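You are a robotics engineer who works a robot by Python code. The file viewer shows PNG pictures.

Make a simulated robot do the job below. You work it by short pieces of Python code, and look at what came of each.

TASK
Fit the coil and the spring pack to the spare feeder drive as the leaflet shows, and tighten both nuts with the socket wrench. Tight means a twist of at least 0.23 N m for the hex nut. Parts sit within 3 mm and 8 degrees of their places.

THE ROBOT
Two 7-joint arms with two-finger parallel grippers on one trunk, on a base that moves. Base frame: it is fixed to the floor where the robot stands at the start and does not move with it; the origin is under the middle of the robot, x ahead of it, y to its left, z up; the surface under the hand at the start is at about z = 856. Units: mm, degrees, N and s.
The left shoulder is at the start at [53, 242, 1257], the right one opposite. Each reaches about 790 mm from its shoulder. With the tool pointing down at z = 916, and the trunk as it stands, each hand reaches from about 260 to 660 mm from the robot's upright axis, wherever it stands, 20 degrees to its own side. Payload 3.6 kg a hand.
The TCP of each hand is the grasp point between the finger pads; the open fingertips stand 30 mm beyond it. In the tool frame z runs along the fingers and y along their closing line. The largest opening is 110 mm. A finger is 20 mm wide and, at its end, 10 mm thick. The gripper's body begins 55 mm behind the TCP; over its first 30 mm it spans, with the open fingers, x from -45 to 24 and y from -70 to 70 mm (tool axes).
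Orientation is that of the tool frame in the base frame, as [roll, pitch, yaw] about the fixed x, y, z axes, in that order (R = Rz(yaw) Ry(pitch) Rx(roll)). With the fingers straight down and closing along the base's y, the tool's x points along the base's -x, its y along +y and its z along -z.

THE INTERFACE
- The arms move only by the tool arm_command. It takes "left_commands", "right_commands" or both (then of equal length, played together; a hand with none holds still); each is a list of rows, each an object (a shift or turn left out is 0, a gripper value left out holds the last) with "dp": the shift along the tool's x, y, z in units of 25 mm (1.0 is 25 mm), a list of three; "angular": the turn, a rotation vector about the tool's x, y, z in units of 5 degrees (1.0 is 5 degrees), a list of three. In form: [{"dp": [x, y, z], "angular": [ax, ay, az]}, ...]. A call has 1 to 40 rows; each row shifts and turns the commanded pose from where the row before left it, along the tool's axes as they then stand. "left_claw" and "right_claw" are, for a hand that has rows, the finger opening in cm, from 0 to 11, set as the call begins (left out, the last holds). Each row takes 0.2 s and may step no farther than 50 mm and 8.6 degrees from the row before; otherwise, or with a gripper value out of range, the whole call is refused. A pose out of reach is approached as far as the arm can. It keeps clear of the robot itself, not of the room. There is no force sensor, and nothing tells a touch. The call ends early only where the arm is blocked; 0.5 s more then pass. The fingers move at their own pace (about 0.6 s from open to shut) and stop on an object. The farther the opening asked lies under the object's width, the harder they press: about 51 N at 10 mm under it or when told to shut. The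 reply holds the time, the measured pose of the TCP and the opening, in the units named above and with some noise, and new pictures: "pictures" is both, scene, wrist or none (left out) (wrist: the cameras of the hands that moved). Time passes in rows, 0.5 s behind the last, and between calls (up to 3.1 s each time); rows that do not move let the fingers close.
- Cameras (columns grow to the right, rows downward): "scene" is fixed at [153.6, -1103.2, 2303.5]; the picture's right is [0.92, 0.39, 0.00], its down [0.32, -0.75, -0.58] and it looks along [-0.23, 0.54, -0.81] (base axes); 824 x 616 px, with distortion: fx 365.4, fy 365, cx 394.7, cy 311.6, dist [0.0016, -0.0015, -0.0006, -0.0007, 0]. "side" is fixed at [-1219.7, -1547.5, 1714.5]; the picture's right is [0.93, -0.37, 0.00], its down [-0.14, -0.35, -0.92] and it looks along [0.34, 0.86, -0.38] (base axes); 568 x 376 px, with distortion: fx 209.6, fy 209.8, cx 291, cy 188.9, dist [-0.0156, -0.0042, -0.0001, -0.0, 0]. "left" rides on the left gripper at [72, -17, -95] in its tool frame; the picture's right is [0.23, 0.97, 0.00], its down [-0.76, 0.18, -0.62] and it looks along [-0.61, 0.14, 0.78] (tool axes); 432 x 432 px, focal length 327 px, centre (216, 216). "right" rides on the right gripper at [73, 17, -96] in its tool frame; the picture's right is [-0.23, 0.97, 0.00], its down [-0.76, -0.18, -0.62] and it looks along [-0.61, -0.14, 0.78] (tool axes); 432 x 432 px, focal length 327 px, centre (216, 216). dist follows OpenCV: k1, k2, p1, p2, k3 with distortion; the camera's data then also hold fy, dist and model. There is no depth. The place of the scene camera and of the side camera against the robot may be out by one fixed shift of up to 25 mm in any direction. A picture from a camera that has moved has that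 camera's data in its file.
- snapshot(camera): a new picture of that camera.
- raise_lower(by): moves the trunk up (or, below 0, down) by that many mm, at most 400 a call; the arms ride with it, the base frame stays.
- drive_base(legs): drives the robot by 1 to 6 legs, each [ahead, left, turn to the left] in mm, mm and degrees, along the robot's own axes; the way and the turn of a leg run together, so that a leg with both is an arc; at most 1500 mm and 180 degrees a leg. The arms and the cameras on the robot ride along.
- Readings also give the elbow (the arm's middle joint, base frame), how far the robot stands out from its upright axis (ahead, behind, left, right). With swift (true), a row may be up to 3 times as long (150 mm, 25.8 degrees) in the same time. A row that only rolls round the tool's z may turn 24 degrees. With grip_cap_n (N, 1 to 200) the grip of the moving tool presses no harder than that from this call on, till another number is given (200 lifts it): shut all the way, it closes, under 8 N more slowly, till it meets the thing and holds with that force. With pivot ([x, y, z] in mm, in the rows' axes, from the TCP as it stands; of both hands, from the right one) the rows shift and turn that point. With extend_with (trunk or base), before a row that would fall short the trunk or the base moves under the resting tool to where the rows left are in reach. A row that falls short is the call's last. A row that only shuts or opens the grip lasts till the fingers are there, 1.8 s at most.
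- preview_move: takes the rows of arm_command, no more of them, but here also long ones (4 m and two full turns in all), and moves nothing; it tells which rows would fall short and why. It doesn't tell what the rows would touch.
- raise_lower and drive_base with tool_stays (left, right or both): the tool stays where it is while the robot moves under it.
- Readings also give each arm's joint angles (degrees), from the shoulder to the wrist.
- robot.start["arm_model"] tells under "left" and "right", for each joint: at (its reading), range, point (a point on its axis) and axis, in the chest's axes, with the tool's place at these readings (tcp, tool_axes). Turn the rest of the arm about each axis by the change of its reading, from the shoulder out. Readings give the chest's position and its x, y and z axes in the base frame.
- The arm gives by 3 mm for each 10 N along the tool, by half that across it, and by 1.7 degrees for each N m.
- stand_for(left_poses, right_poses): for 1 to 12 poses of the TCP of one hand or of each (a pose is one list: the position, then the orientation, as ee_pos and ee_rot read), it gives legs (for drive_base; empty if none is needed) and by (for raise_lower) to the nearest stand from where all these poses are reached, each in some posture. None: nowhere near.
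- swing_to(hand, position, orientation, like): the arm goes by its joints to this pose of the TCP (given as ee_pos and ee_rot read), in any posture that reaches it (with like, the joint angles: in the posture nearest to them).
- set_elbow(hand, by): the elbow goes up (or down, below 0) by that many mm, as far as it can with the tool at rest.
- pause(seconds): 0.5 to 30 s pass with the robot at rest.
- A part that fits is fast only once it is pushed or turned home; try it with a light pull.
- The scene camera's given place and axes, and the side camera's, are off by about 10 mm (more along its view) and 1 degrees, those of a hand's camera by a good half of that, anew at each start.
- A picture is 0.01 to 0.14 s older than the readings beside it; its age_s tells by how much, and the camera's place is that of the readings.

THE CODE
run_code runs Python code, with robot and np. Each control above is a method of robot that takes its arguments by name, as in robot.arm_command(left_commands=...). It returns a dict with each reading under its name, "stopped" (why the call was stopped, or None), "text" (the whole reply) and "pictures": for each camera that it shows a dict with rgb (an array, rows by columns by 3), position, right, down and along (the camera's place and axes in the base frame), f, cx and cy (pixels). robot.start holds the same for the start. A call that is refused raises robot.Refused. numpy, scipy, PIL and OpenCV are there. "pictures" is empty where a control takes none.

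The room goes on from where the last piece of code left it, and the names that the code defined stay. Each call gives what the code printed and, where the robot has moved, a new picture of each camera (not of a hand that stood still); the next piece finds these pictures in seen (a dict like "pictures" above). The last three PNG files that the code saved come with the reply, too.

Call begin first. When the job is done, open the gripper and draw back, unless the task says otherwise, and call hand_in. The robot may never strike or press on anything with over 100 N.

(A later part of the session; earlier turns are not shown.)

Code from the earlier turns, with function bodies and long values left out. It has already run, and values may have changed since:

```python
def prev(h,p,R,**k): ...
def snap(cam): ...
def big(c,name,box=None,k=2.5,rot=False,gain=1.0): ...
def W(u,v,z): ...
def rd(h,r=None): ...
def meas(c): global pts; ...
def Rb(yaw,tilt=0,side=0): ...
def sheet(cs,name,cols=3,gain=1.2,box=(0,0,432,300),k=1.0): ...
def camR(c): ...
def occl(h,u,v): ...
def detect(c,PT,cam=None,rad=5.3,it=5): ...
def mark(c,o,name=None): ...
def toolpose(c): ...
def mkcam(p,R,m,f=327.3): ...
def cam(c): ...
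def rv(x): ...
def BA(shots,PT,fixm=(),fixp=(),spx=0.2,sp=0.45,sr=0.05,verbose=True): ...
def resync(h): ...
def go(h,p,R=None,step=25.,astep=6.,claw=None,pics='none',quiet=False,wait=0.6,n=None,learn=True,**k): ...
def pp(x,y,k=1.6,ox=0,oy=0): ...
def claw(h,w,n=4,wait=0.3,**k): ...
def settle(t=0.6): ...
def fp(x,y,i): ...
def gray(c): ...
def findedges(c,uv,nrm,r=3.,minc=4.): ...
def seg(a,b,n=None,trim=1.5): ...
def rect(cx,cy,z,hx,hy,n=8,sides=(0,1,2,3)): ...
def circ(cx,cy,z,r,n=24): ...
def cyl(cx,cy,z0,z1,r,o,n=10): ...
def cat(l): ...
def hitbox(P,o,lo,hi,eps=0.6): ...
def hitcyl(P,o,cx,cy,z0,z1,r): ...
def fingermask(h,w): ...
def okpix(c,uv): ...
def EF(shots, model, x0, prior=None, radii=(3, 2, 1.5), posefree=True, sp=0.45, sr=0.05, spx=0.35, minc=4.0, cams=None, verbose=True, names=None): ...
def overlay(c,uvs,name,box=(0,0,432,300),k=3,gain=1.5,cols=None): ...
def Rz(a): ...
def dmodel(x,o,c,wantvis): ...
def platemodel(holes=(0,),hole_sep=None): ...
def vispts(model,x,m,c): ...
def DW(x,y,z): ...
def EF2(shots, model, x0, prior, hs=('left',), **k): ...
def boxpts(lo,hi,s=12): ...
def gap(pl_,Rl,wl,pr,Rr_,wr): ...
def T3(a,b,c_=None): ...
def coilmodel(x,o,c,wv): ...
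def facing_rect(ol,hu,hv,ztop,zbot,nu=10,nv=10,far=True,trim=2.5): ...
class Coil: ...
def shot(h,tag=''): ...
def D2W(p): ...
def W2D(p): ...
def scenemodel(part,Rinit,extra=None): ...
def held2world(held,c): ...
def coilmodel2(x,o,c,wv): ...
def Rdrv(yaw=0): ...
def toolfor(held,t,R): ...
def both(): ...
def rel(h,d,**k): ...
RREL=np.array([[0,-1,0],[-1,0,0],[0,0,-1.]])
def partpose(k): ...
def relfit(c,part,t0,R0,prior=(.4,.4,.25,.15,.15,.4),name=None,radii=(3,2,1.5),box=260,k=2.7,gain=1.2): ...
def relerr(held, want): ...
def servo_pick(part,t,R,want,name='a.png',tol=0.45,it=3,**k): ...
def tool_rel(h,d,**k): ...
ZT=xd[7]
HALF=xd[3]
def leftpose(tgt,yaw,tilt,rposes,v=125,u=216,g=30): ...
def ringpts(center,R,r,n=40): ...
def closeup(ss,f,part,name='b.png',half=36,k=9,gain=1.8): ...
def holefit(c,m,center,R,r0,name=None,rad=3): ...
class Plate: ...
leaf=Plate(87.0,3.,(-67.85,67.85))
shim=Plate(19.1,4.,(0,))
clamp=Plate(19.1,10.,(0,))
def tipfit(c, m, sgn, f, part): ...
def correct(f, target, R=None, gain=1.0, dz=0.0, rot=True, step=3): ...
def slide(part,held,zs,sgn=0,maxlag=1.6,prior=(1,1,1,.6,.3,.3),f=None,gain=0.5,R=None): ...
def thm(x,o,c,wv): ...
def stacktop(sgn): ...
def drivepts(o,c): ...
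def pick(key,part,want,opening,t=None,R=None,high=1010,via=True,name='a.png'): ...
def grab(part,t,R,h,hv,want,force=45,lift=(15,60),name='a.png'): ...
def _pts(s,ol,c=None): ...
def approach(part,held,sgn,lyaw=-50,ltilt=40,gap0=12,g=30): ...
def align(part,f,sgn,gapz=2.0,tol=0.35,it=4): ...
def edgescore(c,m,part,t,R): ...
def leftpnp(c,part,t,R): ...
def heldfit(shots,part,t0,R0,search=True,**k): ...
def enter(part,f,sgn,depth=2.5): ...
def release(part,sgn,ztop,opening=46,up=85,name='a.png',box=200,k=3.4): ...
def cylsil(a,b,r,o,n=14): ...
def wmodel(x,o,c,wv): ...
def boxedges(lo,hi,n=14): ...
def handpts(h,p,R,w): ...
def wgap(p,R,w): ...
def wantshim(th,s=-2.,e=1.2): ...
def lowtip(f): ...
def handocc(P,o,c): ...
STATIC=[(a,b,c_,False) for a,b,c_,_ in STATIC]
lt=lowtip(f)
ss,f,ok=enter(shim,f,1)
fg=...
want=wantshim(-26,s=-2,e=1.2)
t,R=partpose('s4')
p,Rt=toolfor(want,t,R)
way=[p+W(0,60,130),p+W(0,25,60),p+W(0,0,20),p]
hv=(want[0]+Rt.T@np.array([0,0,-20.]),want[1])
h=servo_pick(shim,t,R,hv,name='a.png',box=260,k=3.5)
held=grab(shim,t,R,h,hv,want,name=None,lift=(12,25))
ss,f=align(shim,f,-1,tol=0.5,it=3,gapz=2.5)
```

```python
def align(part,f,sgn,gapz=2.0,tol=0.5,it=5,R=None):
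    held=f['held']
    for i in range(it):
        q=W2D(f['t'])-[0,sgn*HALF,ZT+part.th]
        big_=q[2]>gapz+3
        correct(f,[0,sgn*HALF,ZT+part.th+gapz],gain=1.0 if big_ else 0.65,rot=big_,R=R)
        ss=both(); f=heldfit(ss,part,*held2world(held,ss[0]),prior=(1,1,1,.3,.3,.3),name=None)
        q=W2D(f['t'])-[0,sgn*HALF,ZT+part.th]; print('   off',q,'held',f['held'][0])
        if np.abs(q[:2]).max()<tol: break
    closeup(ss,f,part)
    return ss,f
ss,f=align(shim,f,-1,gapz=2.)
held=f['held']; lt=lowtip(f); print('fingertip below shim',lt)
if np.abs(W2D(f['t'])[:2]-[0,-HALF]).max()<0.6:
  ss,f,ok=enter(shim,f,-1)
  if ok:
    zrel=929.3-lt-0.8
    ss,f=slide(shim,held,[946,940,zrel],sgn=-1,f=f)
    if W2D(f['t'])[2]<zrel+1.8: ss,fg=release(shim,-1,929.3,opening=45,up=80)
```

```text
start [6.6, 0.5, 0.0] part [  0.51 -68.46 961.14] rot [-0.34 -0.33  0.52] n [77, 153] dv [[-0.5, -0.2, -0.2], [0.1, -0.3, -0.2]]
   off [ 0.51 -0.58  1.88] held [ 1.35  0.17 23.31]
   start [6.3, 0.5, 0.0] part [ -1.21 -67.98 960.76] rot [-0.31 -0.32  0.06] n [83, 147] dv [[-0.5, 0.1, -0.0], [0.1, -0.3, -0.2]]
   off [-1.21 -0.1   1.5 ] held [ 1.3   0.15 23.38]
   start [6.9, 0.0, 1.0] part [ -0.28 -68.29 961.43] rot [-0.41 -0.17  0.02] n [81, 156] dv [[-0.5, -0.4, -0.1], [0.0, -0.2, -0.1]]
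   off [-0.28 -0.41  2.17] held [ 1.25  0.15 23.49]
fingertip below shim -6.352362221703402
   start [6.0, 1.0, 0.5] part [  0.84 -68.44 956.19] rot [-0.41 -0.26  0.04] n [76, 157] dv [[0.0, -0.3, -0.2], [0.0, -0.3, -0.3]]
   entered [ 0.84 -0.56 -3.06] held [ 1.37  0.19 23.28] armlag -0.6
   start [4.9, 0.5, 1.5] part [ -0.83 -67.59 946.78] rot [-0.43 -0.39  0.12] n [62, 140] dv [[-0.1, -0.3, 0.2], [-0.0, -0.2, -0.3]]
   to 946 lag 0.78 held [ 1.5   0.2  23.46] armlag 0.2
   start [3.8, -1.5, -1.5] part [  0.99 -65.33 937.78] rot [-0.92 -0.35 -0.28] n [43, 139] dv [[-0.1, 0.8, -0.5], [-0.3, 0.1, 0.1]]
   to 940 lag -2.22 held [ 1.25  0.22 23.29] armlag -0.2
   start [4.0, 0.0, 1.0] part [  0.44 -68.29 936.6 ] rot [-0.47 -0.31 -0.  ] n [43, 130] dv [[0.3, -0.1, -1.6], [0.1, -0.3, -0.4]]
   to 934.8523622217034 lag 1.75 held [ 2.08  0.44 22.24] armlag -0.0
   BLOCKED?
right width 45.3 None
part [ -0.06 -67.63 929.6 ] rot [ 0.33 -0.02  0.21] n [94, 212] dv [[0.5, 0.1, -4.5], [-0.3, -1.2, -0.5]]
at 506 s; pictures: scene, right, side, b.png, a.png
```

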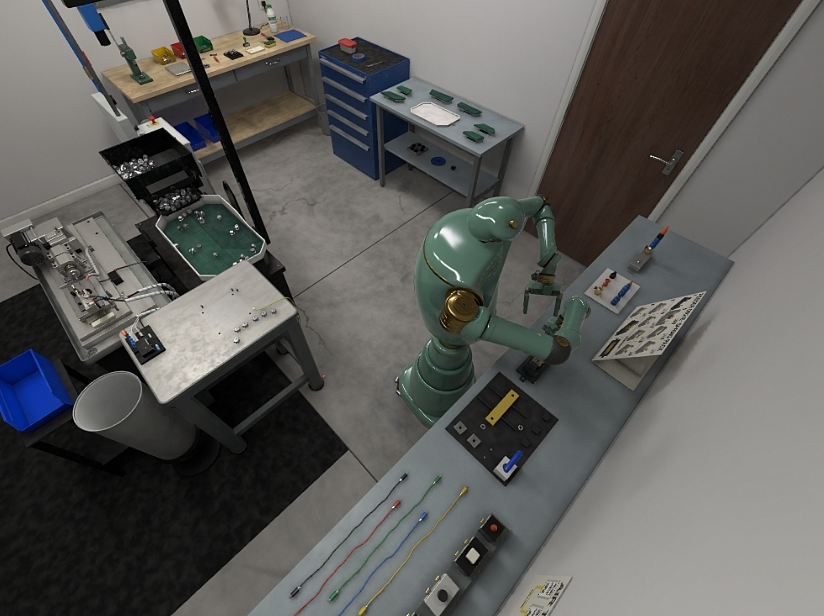

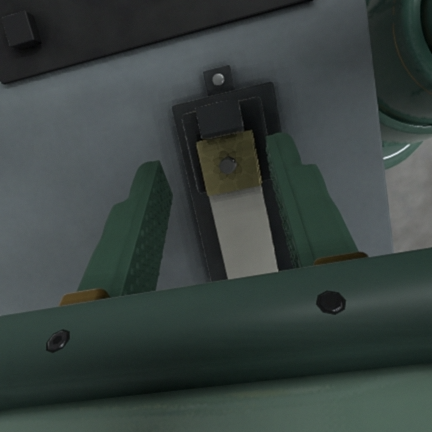

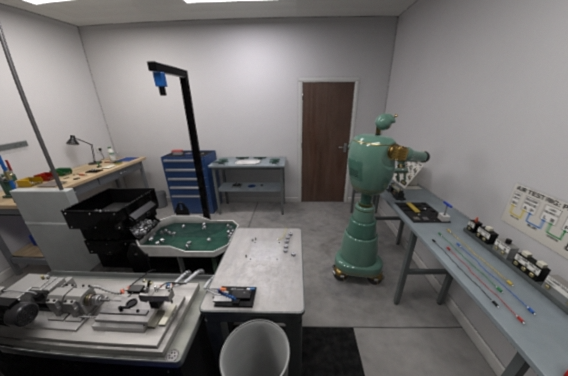

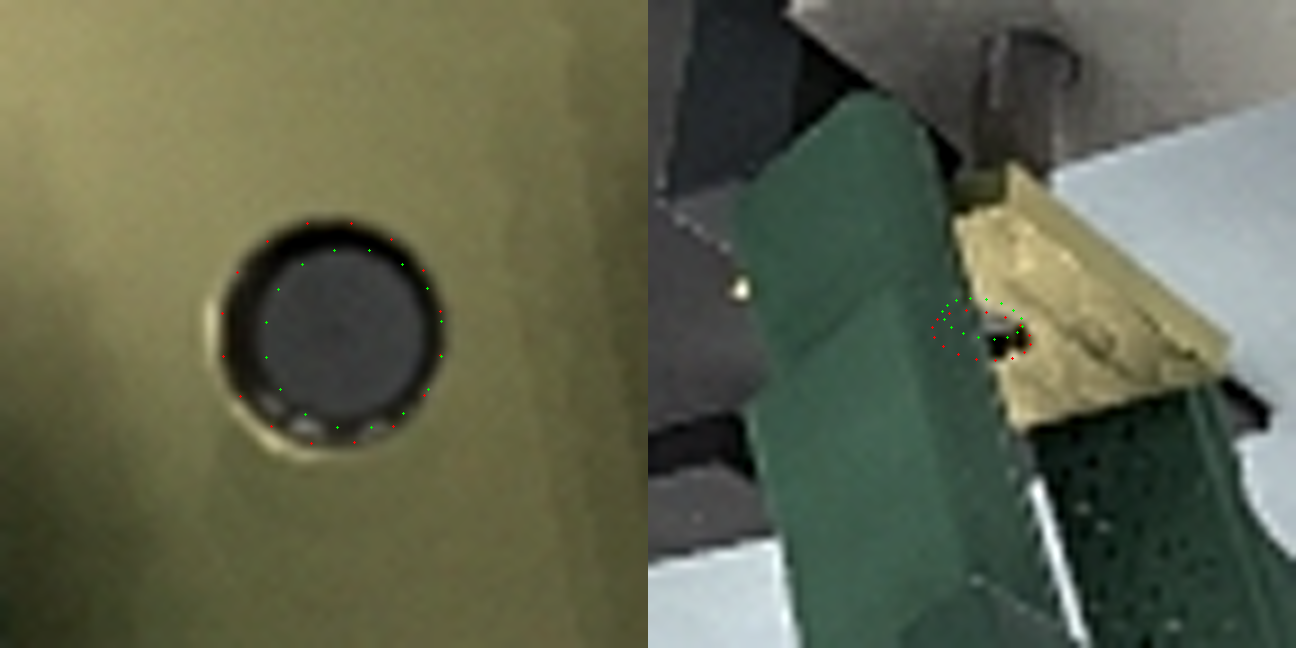

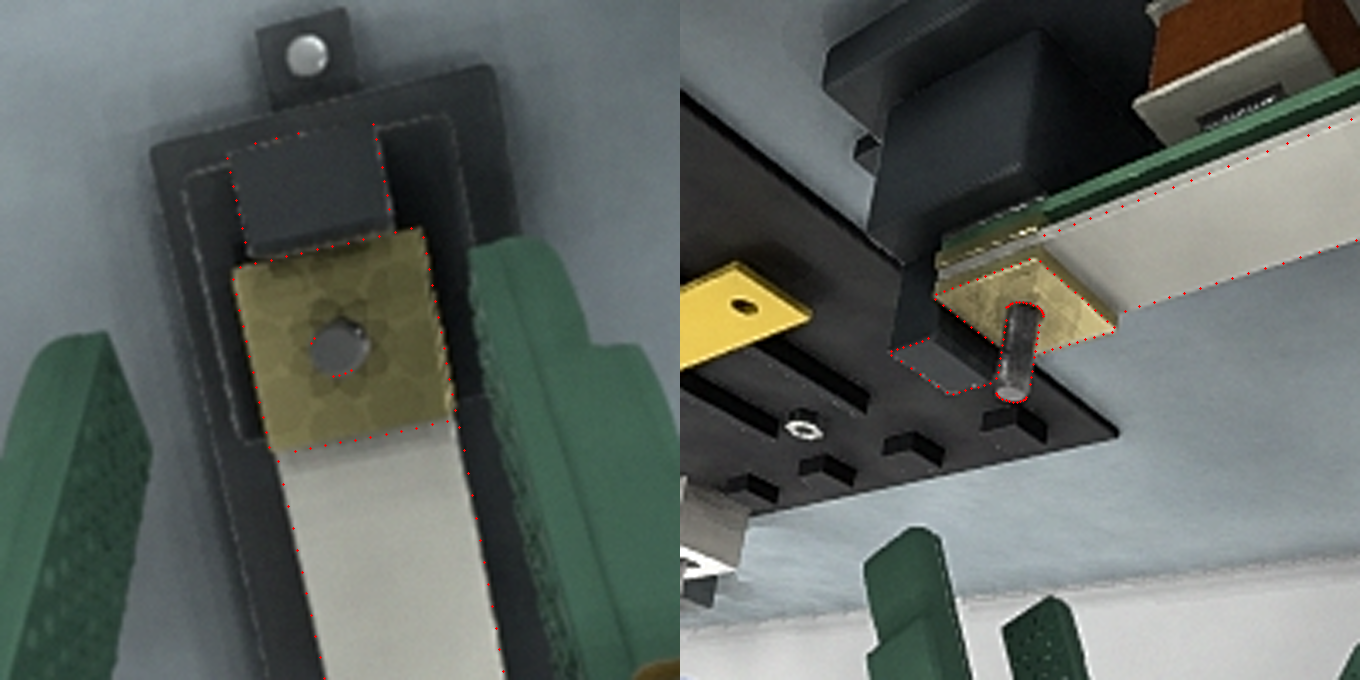

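```python
STATIC.append((shim,fg['t'],fg['R'],True))
want=(np.array([-12,0,24.6]),RREL.T.copy())
t,R=partpose('y'); p,Rt=toolfor(want,t,R)
go('right',W(480,-150,1030),Rt,step=25,quiet=True)
t,R,h,hv=pick('y',leaf,want,46,high=1000,name=None)
held=grab(leaf,t,R,h,hv,want,name=None)
ss,f=approach(leaf,held,0,lyaw=-38,ltilt=40)
ss,f=align(leaf,f,0,tol=0.45,gapz=2.5)
```

```text
right B [ 475.13 -282.95 1000.1 ] err [ 0.99 -0.77  0.1 ] rerr [-0.1  -0.1  -0.07] w 45.3 q [61, 65, -93, 130, 86, -90, 29]
right B [ 473.81 -281.12  916.1 ] err [-0.33  1.06 -0.02] rerr [-0.1  -0.1  -0.07] w 45.3 q [51, 59, -95, 118, 72, -79, 24]
  in tool [-10.94  -0.64  44.53] need [ 1.4  -0.82  0.02] [-0.15 -0.44 -0.28] n 113
  in tool [-12.45  -0.48  44.25] need [-0.03 -0.5  -0.23] [-0.09 -0.54  0.23] n 110
  in tool [-13.1    0.51  44.9 ] need [-0.74  0.46  0.39] [-0.13 -0.46  0.23] n 110
  in tool [-12.27   0.12  43.58] need [ 0.15  0.08 -0.91] [ 0.03 -0.54 -0.26] n 110
  down [-12.51   0.79  24.36] need(bench) [-0.72  0.38  0.17] [-0.02 -0.31 -0.27]
right width 36.8 None
  shut [-12.54   0.23  24.51] (array([-0.45,  0.19, -0.05]), array([ 0.03, -0.21, -0.25]))
right B [ 474.94 -283.79  971.6 ] err [ 0.04 -0.99  0.02] rerr [-0.09  0.11  0.02] w 36.8 q [56, 64, -92, 127, 81, -87, 27]
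  lifted [-12.49   0.32  24.4 ] (array([-0.38,  0.23, -0.14]), array([-0.08, -0.27, -0.3 ]))
left [ 374.28  118.25 1053.67] (270, np.float64(37.79574530056458))
right B [ 457.08   20.09 1024.2 ] err [-0.44 -1.5  -0.52] rerr [0.17 0.18 0.06] w 36.8 q [71, 8, -91, 90, 102, -104, 48]
   start [5.4, 0.0, 0.5] part [  0.65  -2.16 969.58] rot [0.17 0.63 0.13] n [60, 281] dv [[-0.1, 0.0, 0.3], [-0.0, -0.1, -0.1]]
held [-12.54   0.39  24.58]
   start [5.8, 1.5, 0.0] part [ -1.42   2.15 961.54] rot [0.2  0.18 0.1 ] n [62, 238] dv [[0.4, -0.5, 0.2], [-0.1, -0.1, -0.0]]
   off [-1.42  2.15  3.29] held [-12.56   0.41  24.47]
   start [6.1, 0.5, 1.0] part [ -0.55   0.31 960.63] rot [0.22 0.12 0.18] n [62, 246] dv [[-0.3, -0.4, -0.0], [-0.1, -0.1, -0.0]]
   off [-0.55  0.31  2.37] held [-12.53   0.49  24.28]
   start [5.9, 0.5, 1.0] part [ -0.6    0.34 960.65] rot [0.22 0.1  0.17] n [62, 243] dv [[-0.3, -0.4, 0.0], [-0.0, -0.1, -0.0]]
   off [-0.6   0.34  2.4 ] held [-12.54   0.47  24.33]
   start [6.0, 0.5, 1.0] part [ -0.63   0.33 960.68] rot [0.21 0.07 0.18] n [62, 246] dv [[-0.3, -0.4, 0.0], [-0.0, -0.1, -0.0]]
   off [-0.63  0.33  2.43] held [-12.55   0.49  24.32]
   start [5.8, 1.0, 1.0] part [  0.35  -0.   961.25] rot [0.29 0.42 0.22] n [57, 245] dv [[-0.4, -0.2, -0.4], [-0.1, -0.1, -0.0]]
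   off [ 0.35 -0.    3.  ] held [-12.46   0.67  23.63]
at 538 s; pictures: scene, right, left, side, a.png, b.png
```

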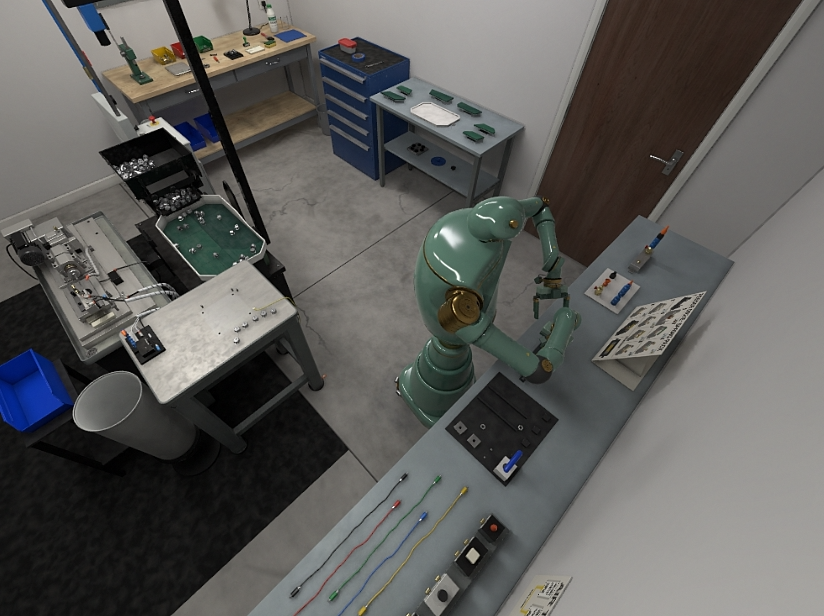

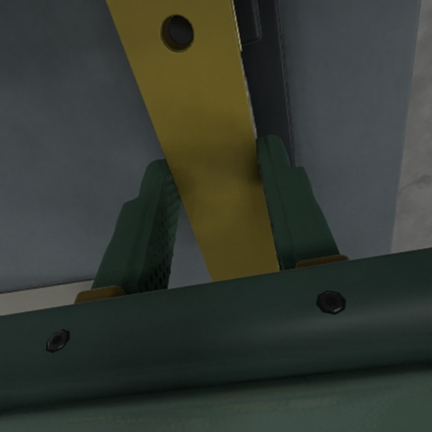

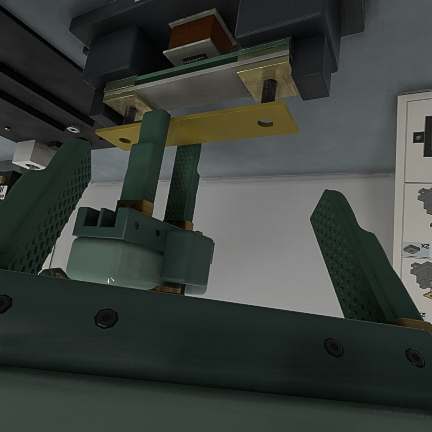

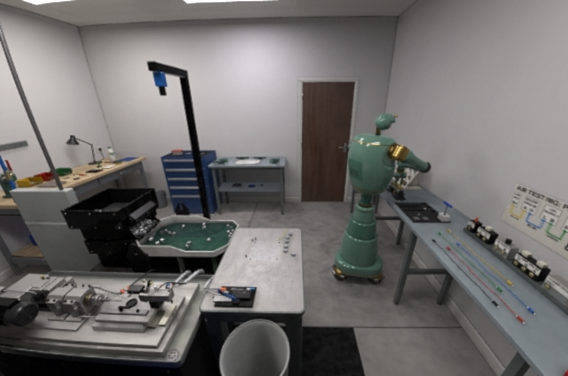

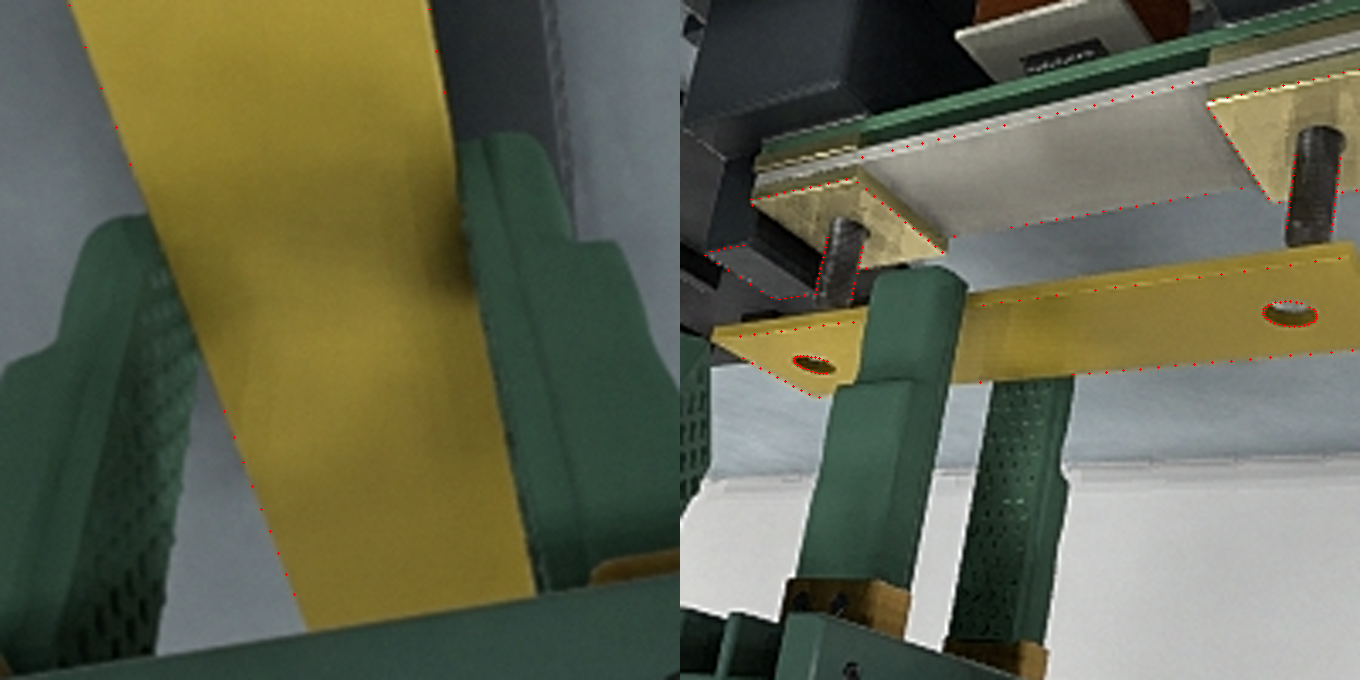

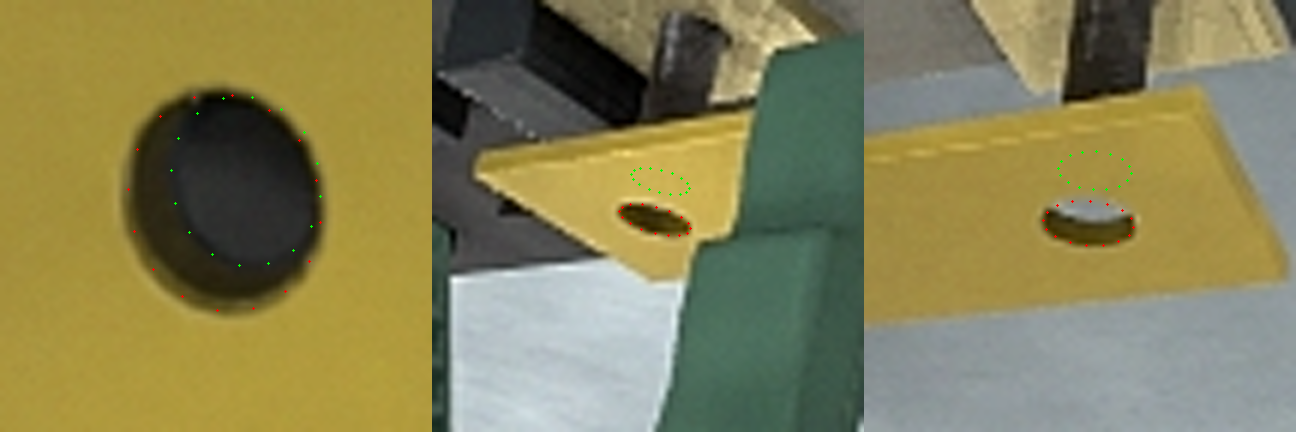

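```python
held=f['held']
ss,f,ok=enter(leaf,f,0,depth=3)
if ok: 
    ss,f=slide(leaf,held,[945,937],f=f)
    if W2D(f['t'])[2]<938.6:
        ss,f=slide(leaf,held,[932.4],f=f)
        ss,fg=release(leaf,0,933.3,box=330,k=2.1,up=90)
```

```text
start [5.7, 0.0, 0.0] part [ -0.24  -0.03 955.34] rot [0.26 0.18 0.23] n [61, 207] dv [[-0.1, 0.4, -0.1], [0.0, -0.2, -0.0]]
   entered [-0.24 -0.03 -2.91] held [-12.42   0.69  23.65] armlag -0.5
   start [4.4, -1.0, 1.0] part [  0.21  -0.29 944.74] rot [-0.01 -0.05 -0.09] n [41, 196] dv [[0.5, 0.7, -1.8], [-0.2, -0.1, 0.0]]
   to 945 lag -0.26 held [-11.27   0.95  22.45] armlag 0.9
   start [4.9, 0.0, 0.0] part [  0.27   0.35 936.91] rot [ 0.06  0.4  -0.03] n [40, 202] dv [[0.3, -0.1, -0.5], [-0.2, 0.0, -0.0]]
   to 937 lag -0.09 held [-11.93   0.57  23.45] armlag 0.1
   start [4.8, -1.0, -0.5] part [  0.45   0.82 933.83] rot [0.13 0.64 0.  ] n [36, 178] dv [[-0.3, 0.5, -0.4], [0.0, -0.1, 0.1]]
   to 932.4 lag 1.43 held [-12.63   0.52  23.32] armlag 0.6
right width 45.8 None
part [ -0.28   0.77 933.94] rot [ 0.2  -0.1  -0.07] n [132, 229] dv [[0.1, 0.0, -2.6], [-0.5, -0.1, 0.2]]
at 551 s; pictures: scene, right, side, b.png, a.png
```

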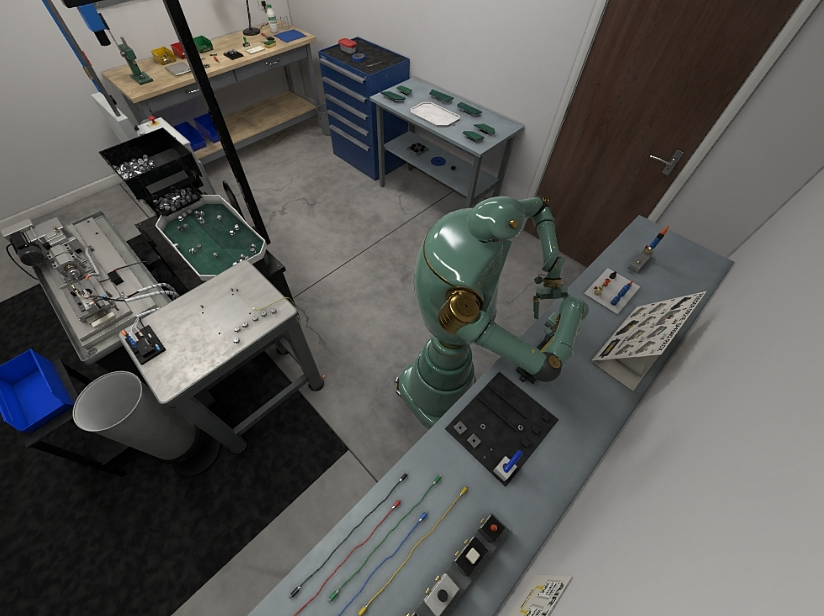

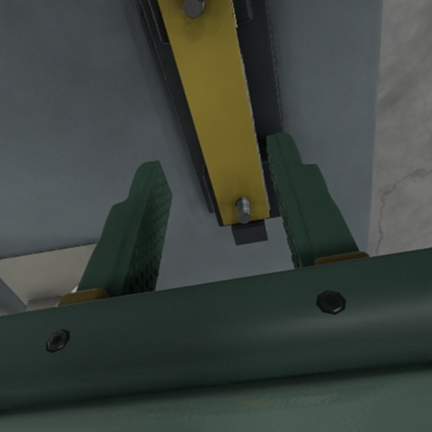

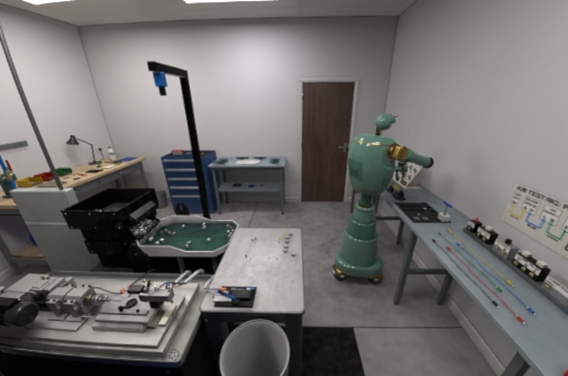

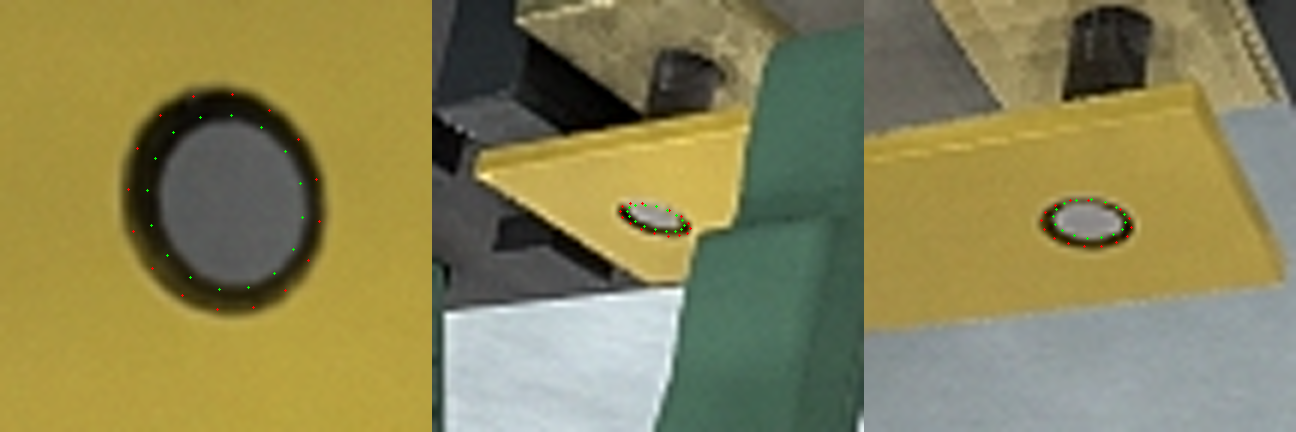

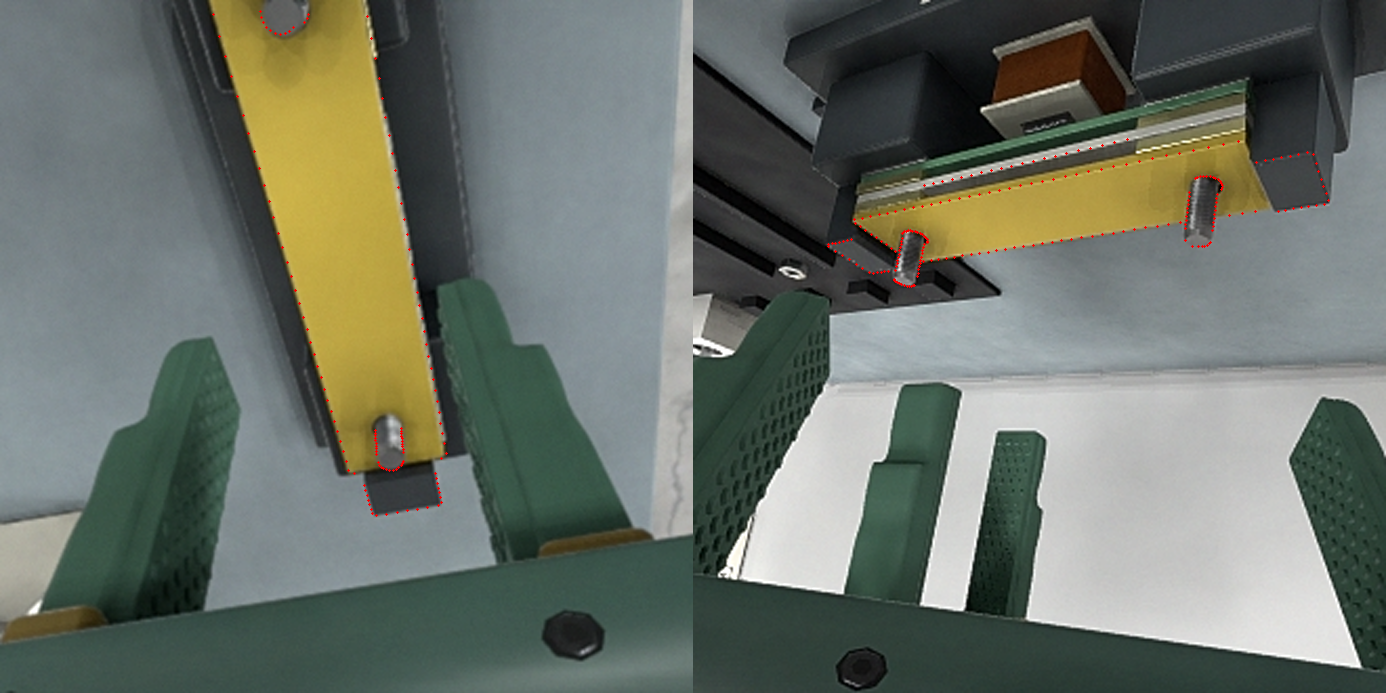

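```python
STATIC=[(a,b,c_,False) for a,b,c_,_ in STATIC]; leaf.th=3.9; STATIC.append((leaf,fg['t']-[0,0,0.2],fg['R'],True))
want=(np.array([0,0,23.]),RREL.T.copy())
go('right',W(510,-250,1010),step=25,quiet=True)
t,R=partpose('p1'); p,Rt=toolfor(want,t,R); prev('right',p+[0,0,80],Rt)
t,R,h,hv=pick('p1',clamp,want,47,high=975)
```

```text
every row is in reach
right B [ 478.88 -452.78  974.8 ] err [-1.12  1.52 -0.2 ] rerr [ 0.1  -0.1   0.06] w 47.0 q [50, 93, -93, 125, 78, -62, -6]
right B [ 479.18 -453.74  909.7 ] err [-0.83  0.56 -0.46] rerr [ 0.1  -0.1   0.06] w 47.0 q [44, 84, -96, 116, 69, -54, -5]
  in tool [ 0.73 -0.47 43.22] need [ 0.6  -0.44  0.22] [0.04 0.18 0.03] n 80
  in tool [ 0.72 -0.23 42.95] need [ 0.62 -0.16 -0.05] [0.08 0.13 0.06] n 80
  in tool [-0.63  0.07 42.47] need [-0.79  0.09 -0.53] [0.02 0.21 0.05] n 80
  in tool [ 0.88  0.27 43.14] need [0.74 0.23 0.14] [-0.04  0.19  0.08] n 80
at 562 s; pictures: scene, right, side, a.png
```

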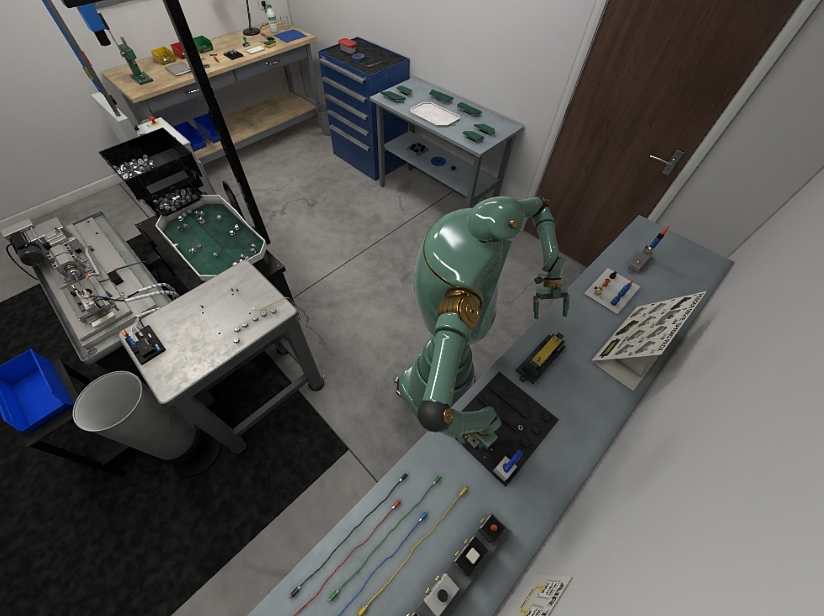

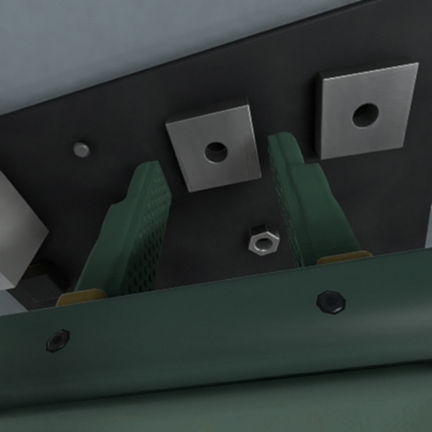

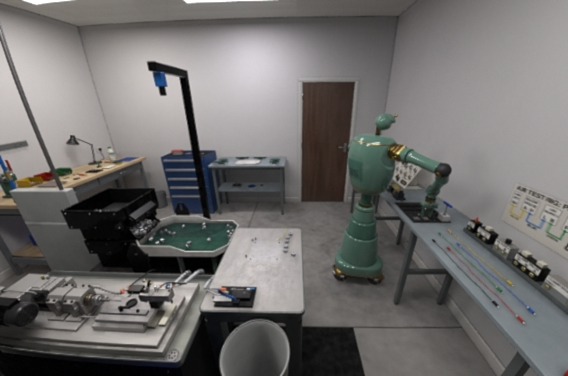

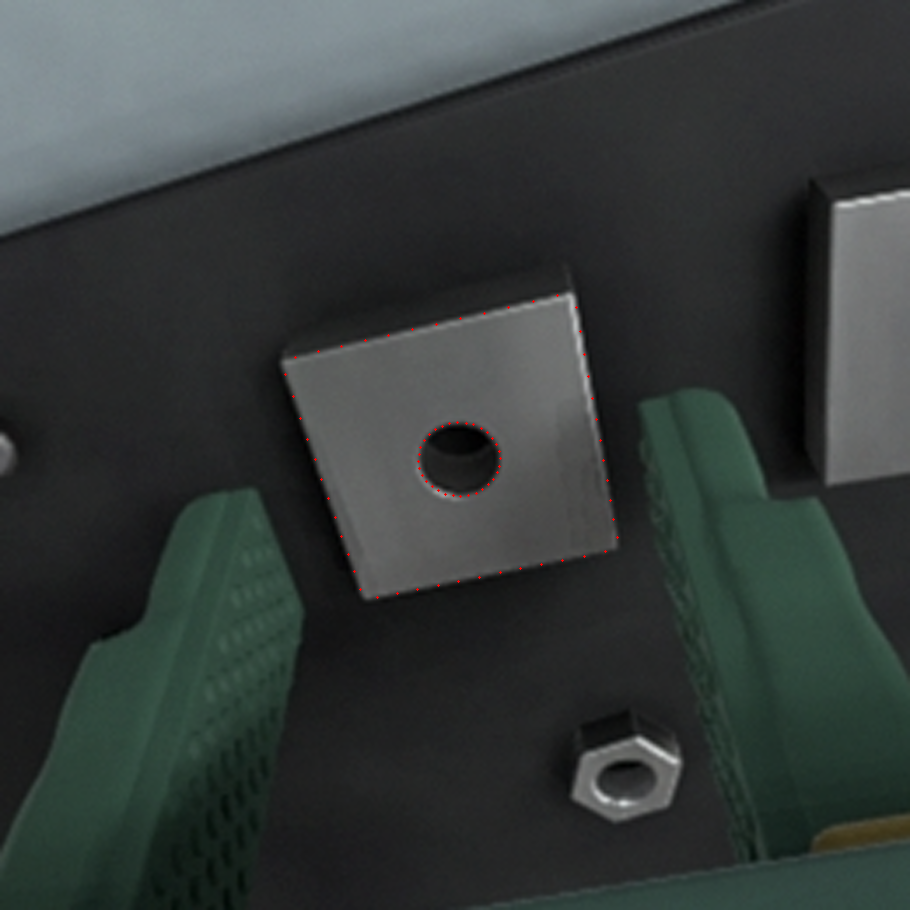

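```python
held=grab(clamp,t,R,h,hv,want,name=None)
go('right',W(510,-300,1010),step=25,quiet=True)
ss,f=approach(clamp,held,1,lyaw=-50,ltilt=40)
ss,f=align(clamp,f,1,tol=0.45,gapz=2.5)
```

```text
down [-1.36 -0.39 23.18] need(bench) [ 0.46  1.38 -0.18] [-0.04  0.1   0.05]
right width 37.8 None
  shut [-1.37  0.13 23.03] (array([-1.38,  0.15,  0.03]), array([ 0.04,  0.03, -0.01]))
right B [ 478.22 -454.8   964.5 ] err [-2.02  0.41 -0.88] rerr [ 0.09 -0.09  0.2 ] w 37.8 q [47, 92, -91, 124, 77, -61, -6]
  lifted [-0.14  0.45 21.04] (array([-0.77,  0.35, -1.95]), array([-0.27,  1.58, -0.07]))
left [ 388.18  165.04 1053.67] (270, np.float64(33.40981447657458))
right B [ 454.4   102.93 1026.5 ] err [-2.65  1.8  -1.29] rerr [-0.18 -0.24 -0.18] w 37.8 q [71, -6, -89, 69, 100, -102, 40]
   start [4.6, 0.0, 0.0] part [ -0.6   69.39 975.49] rot [-0.13  0.41 -0.06] n [85, 167] dv [[-0.0, 0.6, -0.8], [0.1, -0.1, -0.3]]
held [ 0.13  0.49 20.55]
   start [4.5, -1.5, -0.5] part [  0.03  68.29 966.68] rot [-0.18  0.31  0.08] n [83, 145] dv [[-0.0, 0.2, -0.9], [0.0, 0.0, -0.1]]
   off [0.03 0.41 1.92] held [ 0.33  0.58 20.21]
at 583 s; pictures: scene, right, left, side, a.png, b.png
```

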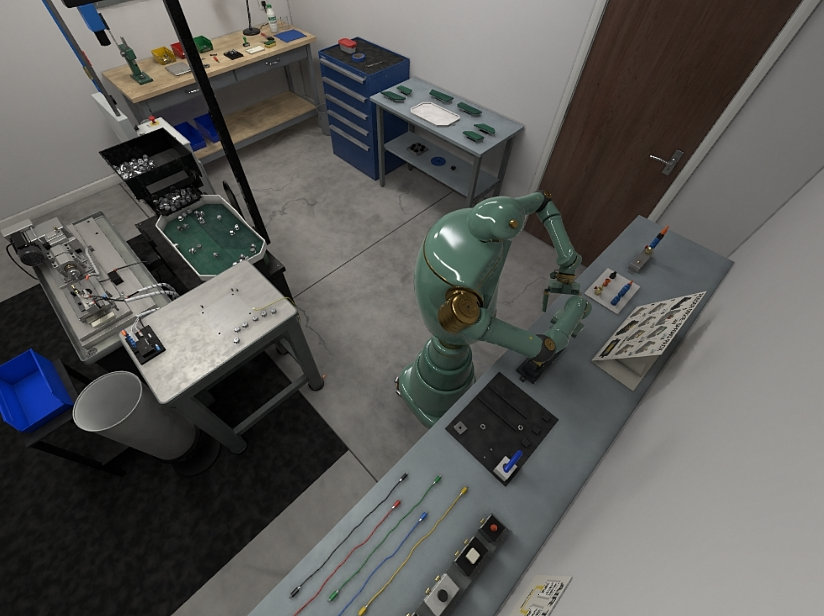

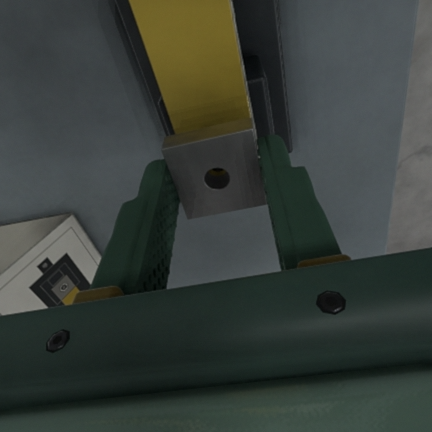

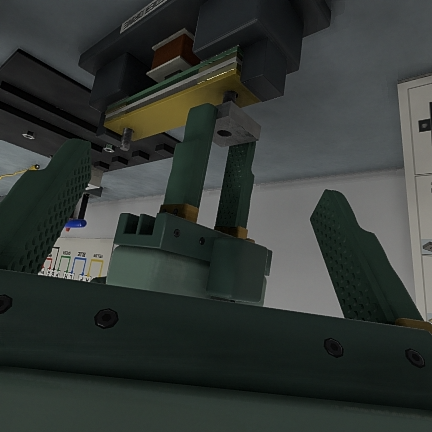

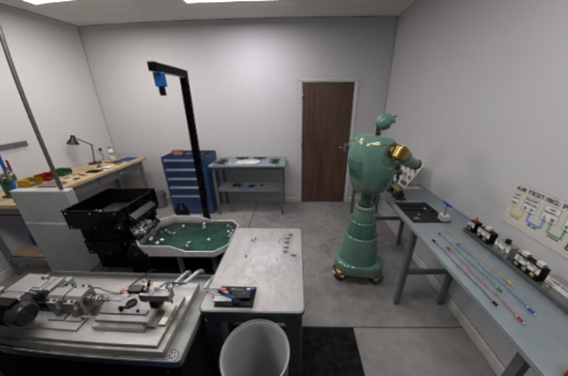

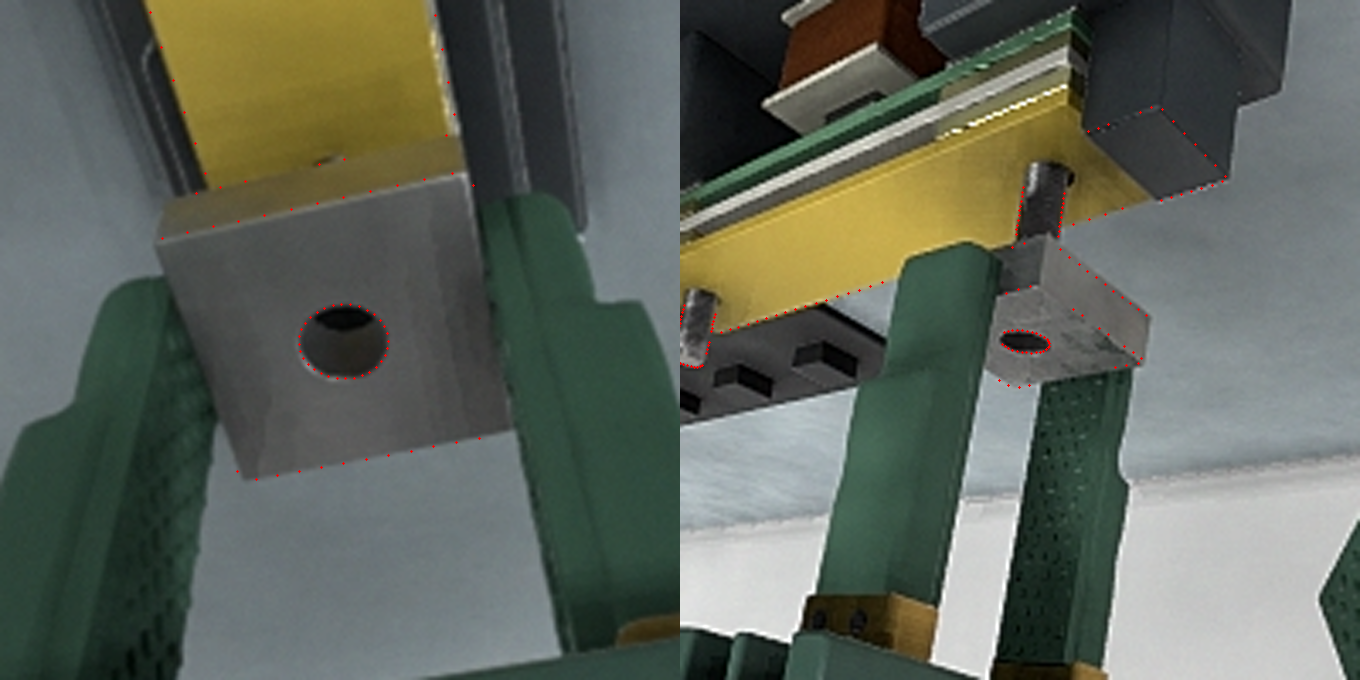

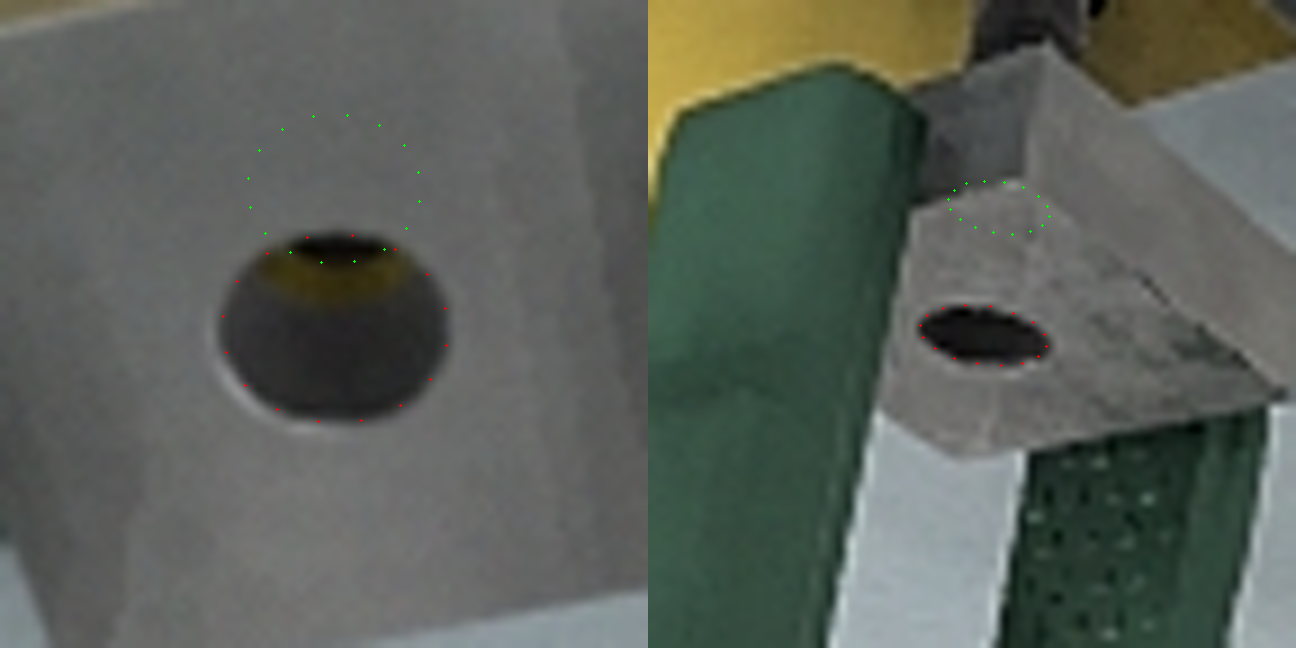

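```python
held=f['held']
ss,f,ok=enter(clamp,f,1,depth=3.5)
if ok: 
    ss,f=slide(clamp,held,[953,946.5],sgn=1,f=f)
    if W2D(f['t'])[2]<948.2:
        ss,f=slide(clamp,held,[942.4],sgn=1,f=f)
        ss,fg=release(clamp,1,943.7,opening=46,up=70)
```

```text
start [4.5, -1.5, 0.5] part [  0.07  67.17 960.82] rot [ 1.16 -0.01 -0.12] n [82, 128] dv [[-0.9, -0.4, 1.3], [-0.0, 0.2, 0.1]]
   entered [ 0.07 -0.71 -3.94] held [-0.75  0.34 22.06] armlag -2.2
   start [3.6, -1.5, -0.5] part [ -0.32  67.75 952.42] rot [0.23 0.21 0.06] n [67, 133] dv [[-0.4, 0.8, -0.1], [0.0, 0.0, -0.0]]
   to 953 lag -0.58 held [ 0.21  0.67 20.31] armlag -2.3
   start [4.2, -1.0, -0.5] part [ -0.45  67.75 947.59] rot [-0.29 -0.   -0.03] n [88, 134] dv [[-0.1, 0.5, -0.3], [-0.0, 0.1, 0.1]]
   to 946.5 lag 1.09 held [ 0.48  0.74 19.82] armlag -1.8
   start [4.2, -2.0, -1.0] part [  0.08  68.21 946.35] rot [ 0.    0.31 -0.03] n [81, 143] dv [[-0.3, 0.6, -0.2], [-0.0, 0.1, 0.2]]
   to 942.4 lag 3.95 held [ 0.21  0.64 20.27] armlag 4.0
   BLOCKED?
right width 45.5 None
part [  0.05  68.36 945.79] rot [-0.37 -0.05 -0.6 ] n [112, 175] dv [[-0.2, 0.1, -1.4], [-0.2, 0.6, 0.0]]
at 595 s; pictures: scene, right, side, b.png, a.png
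```

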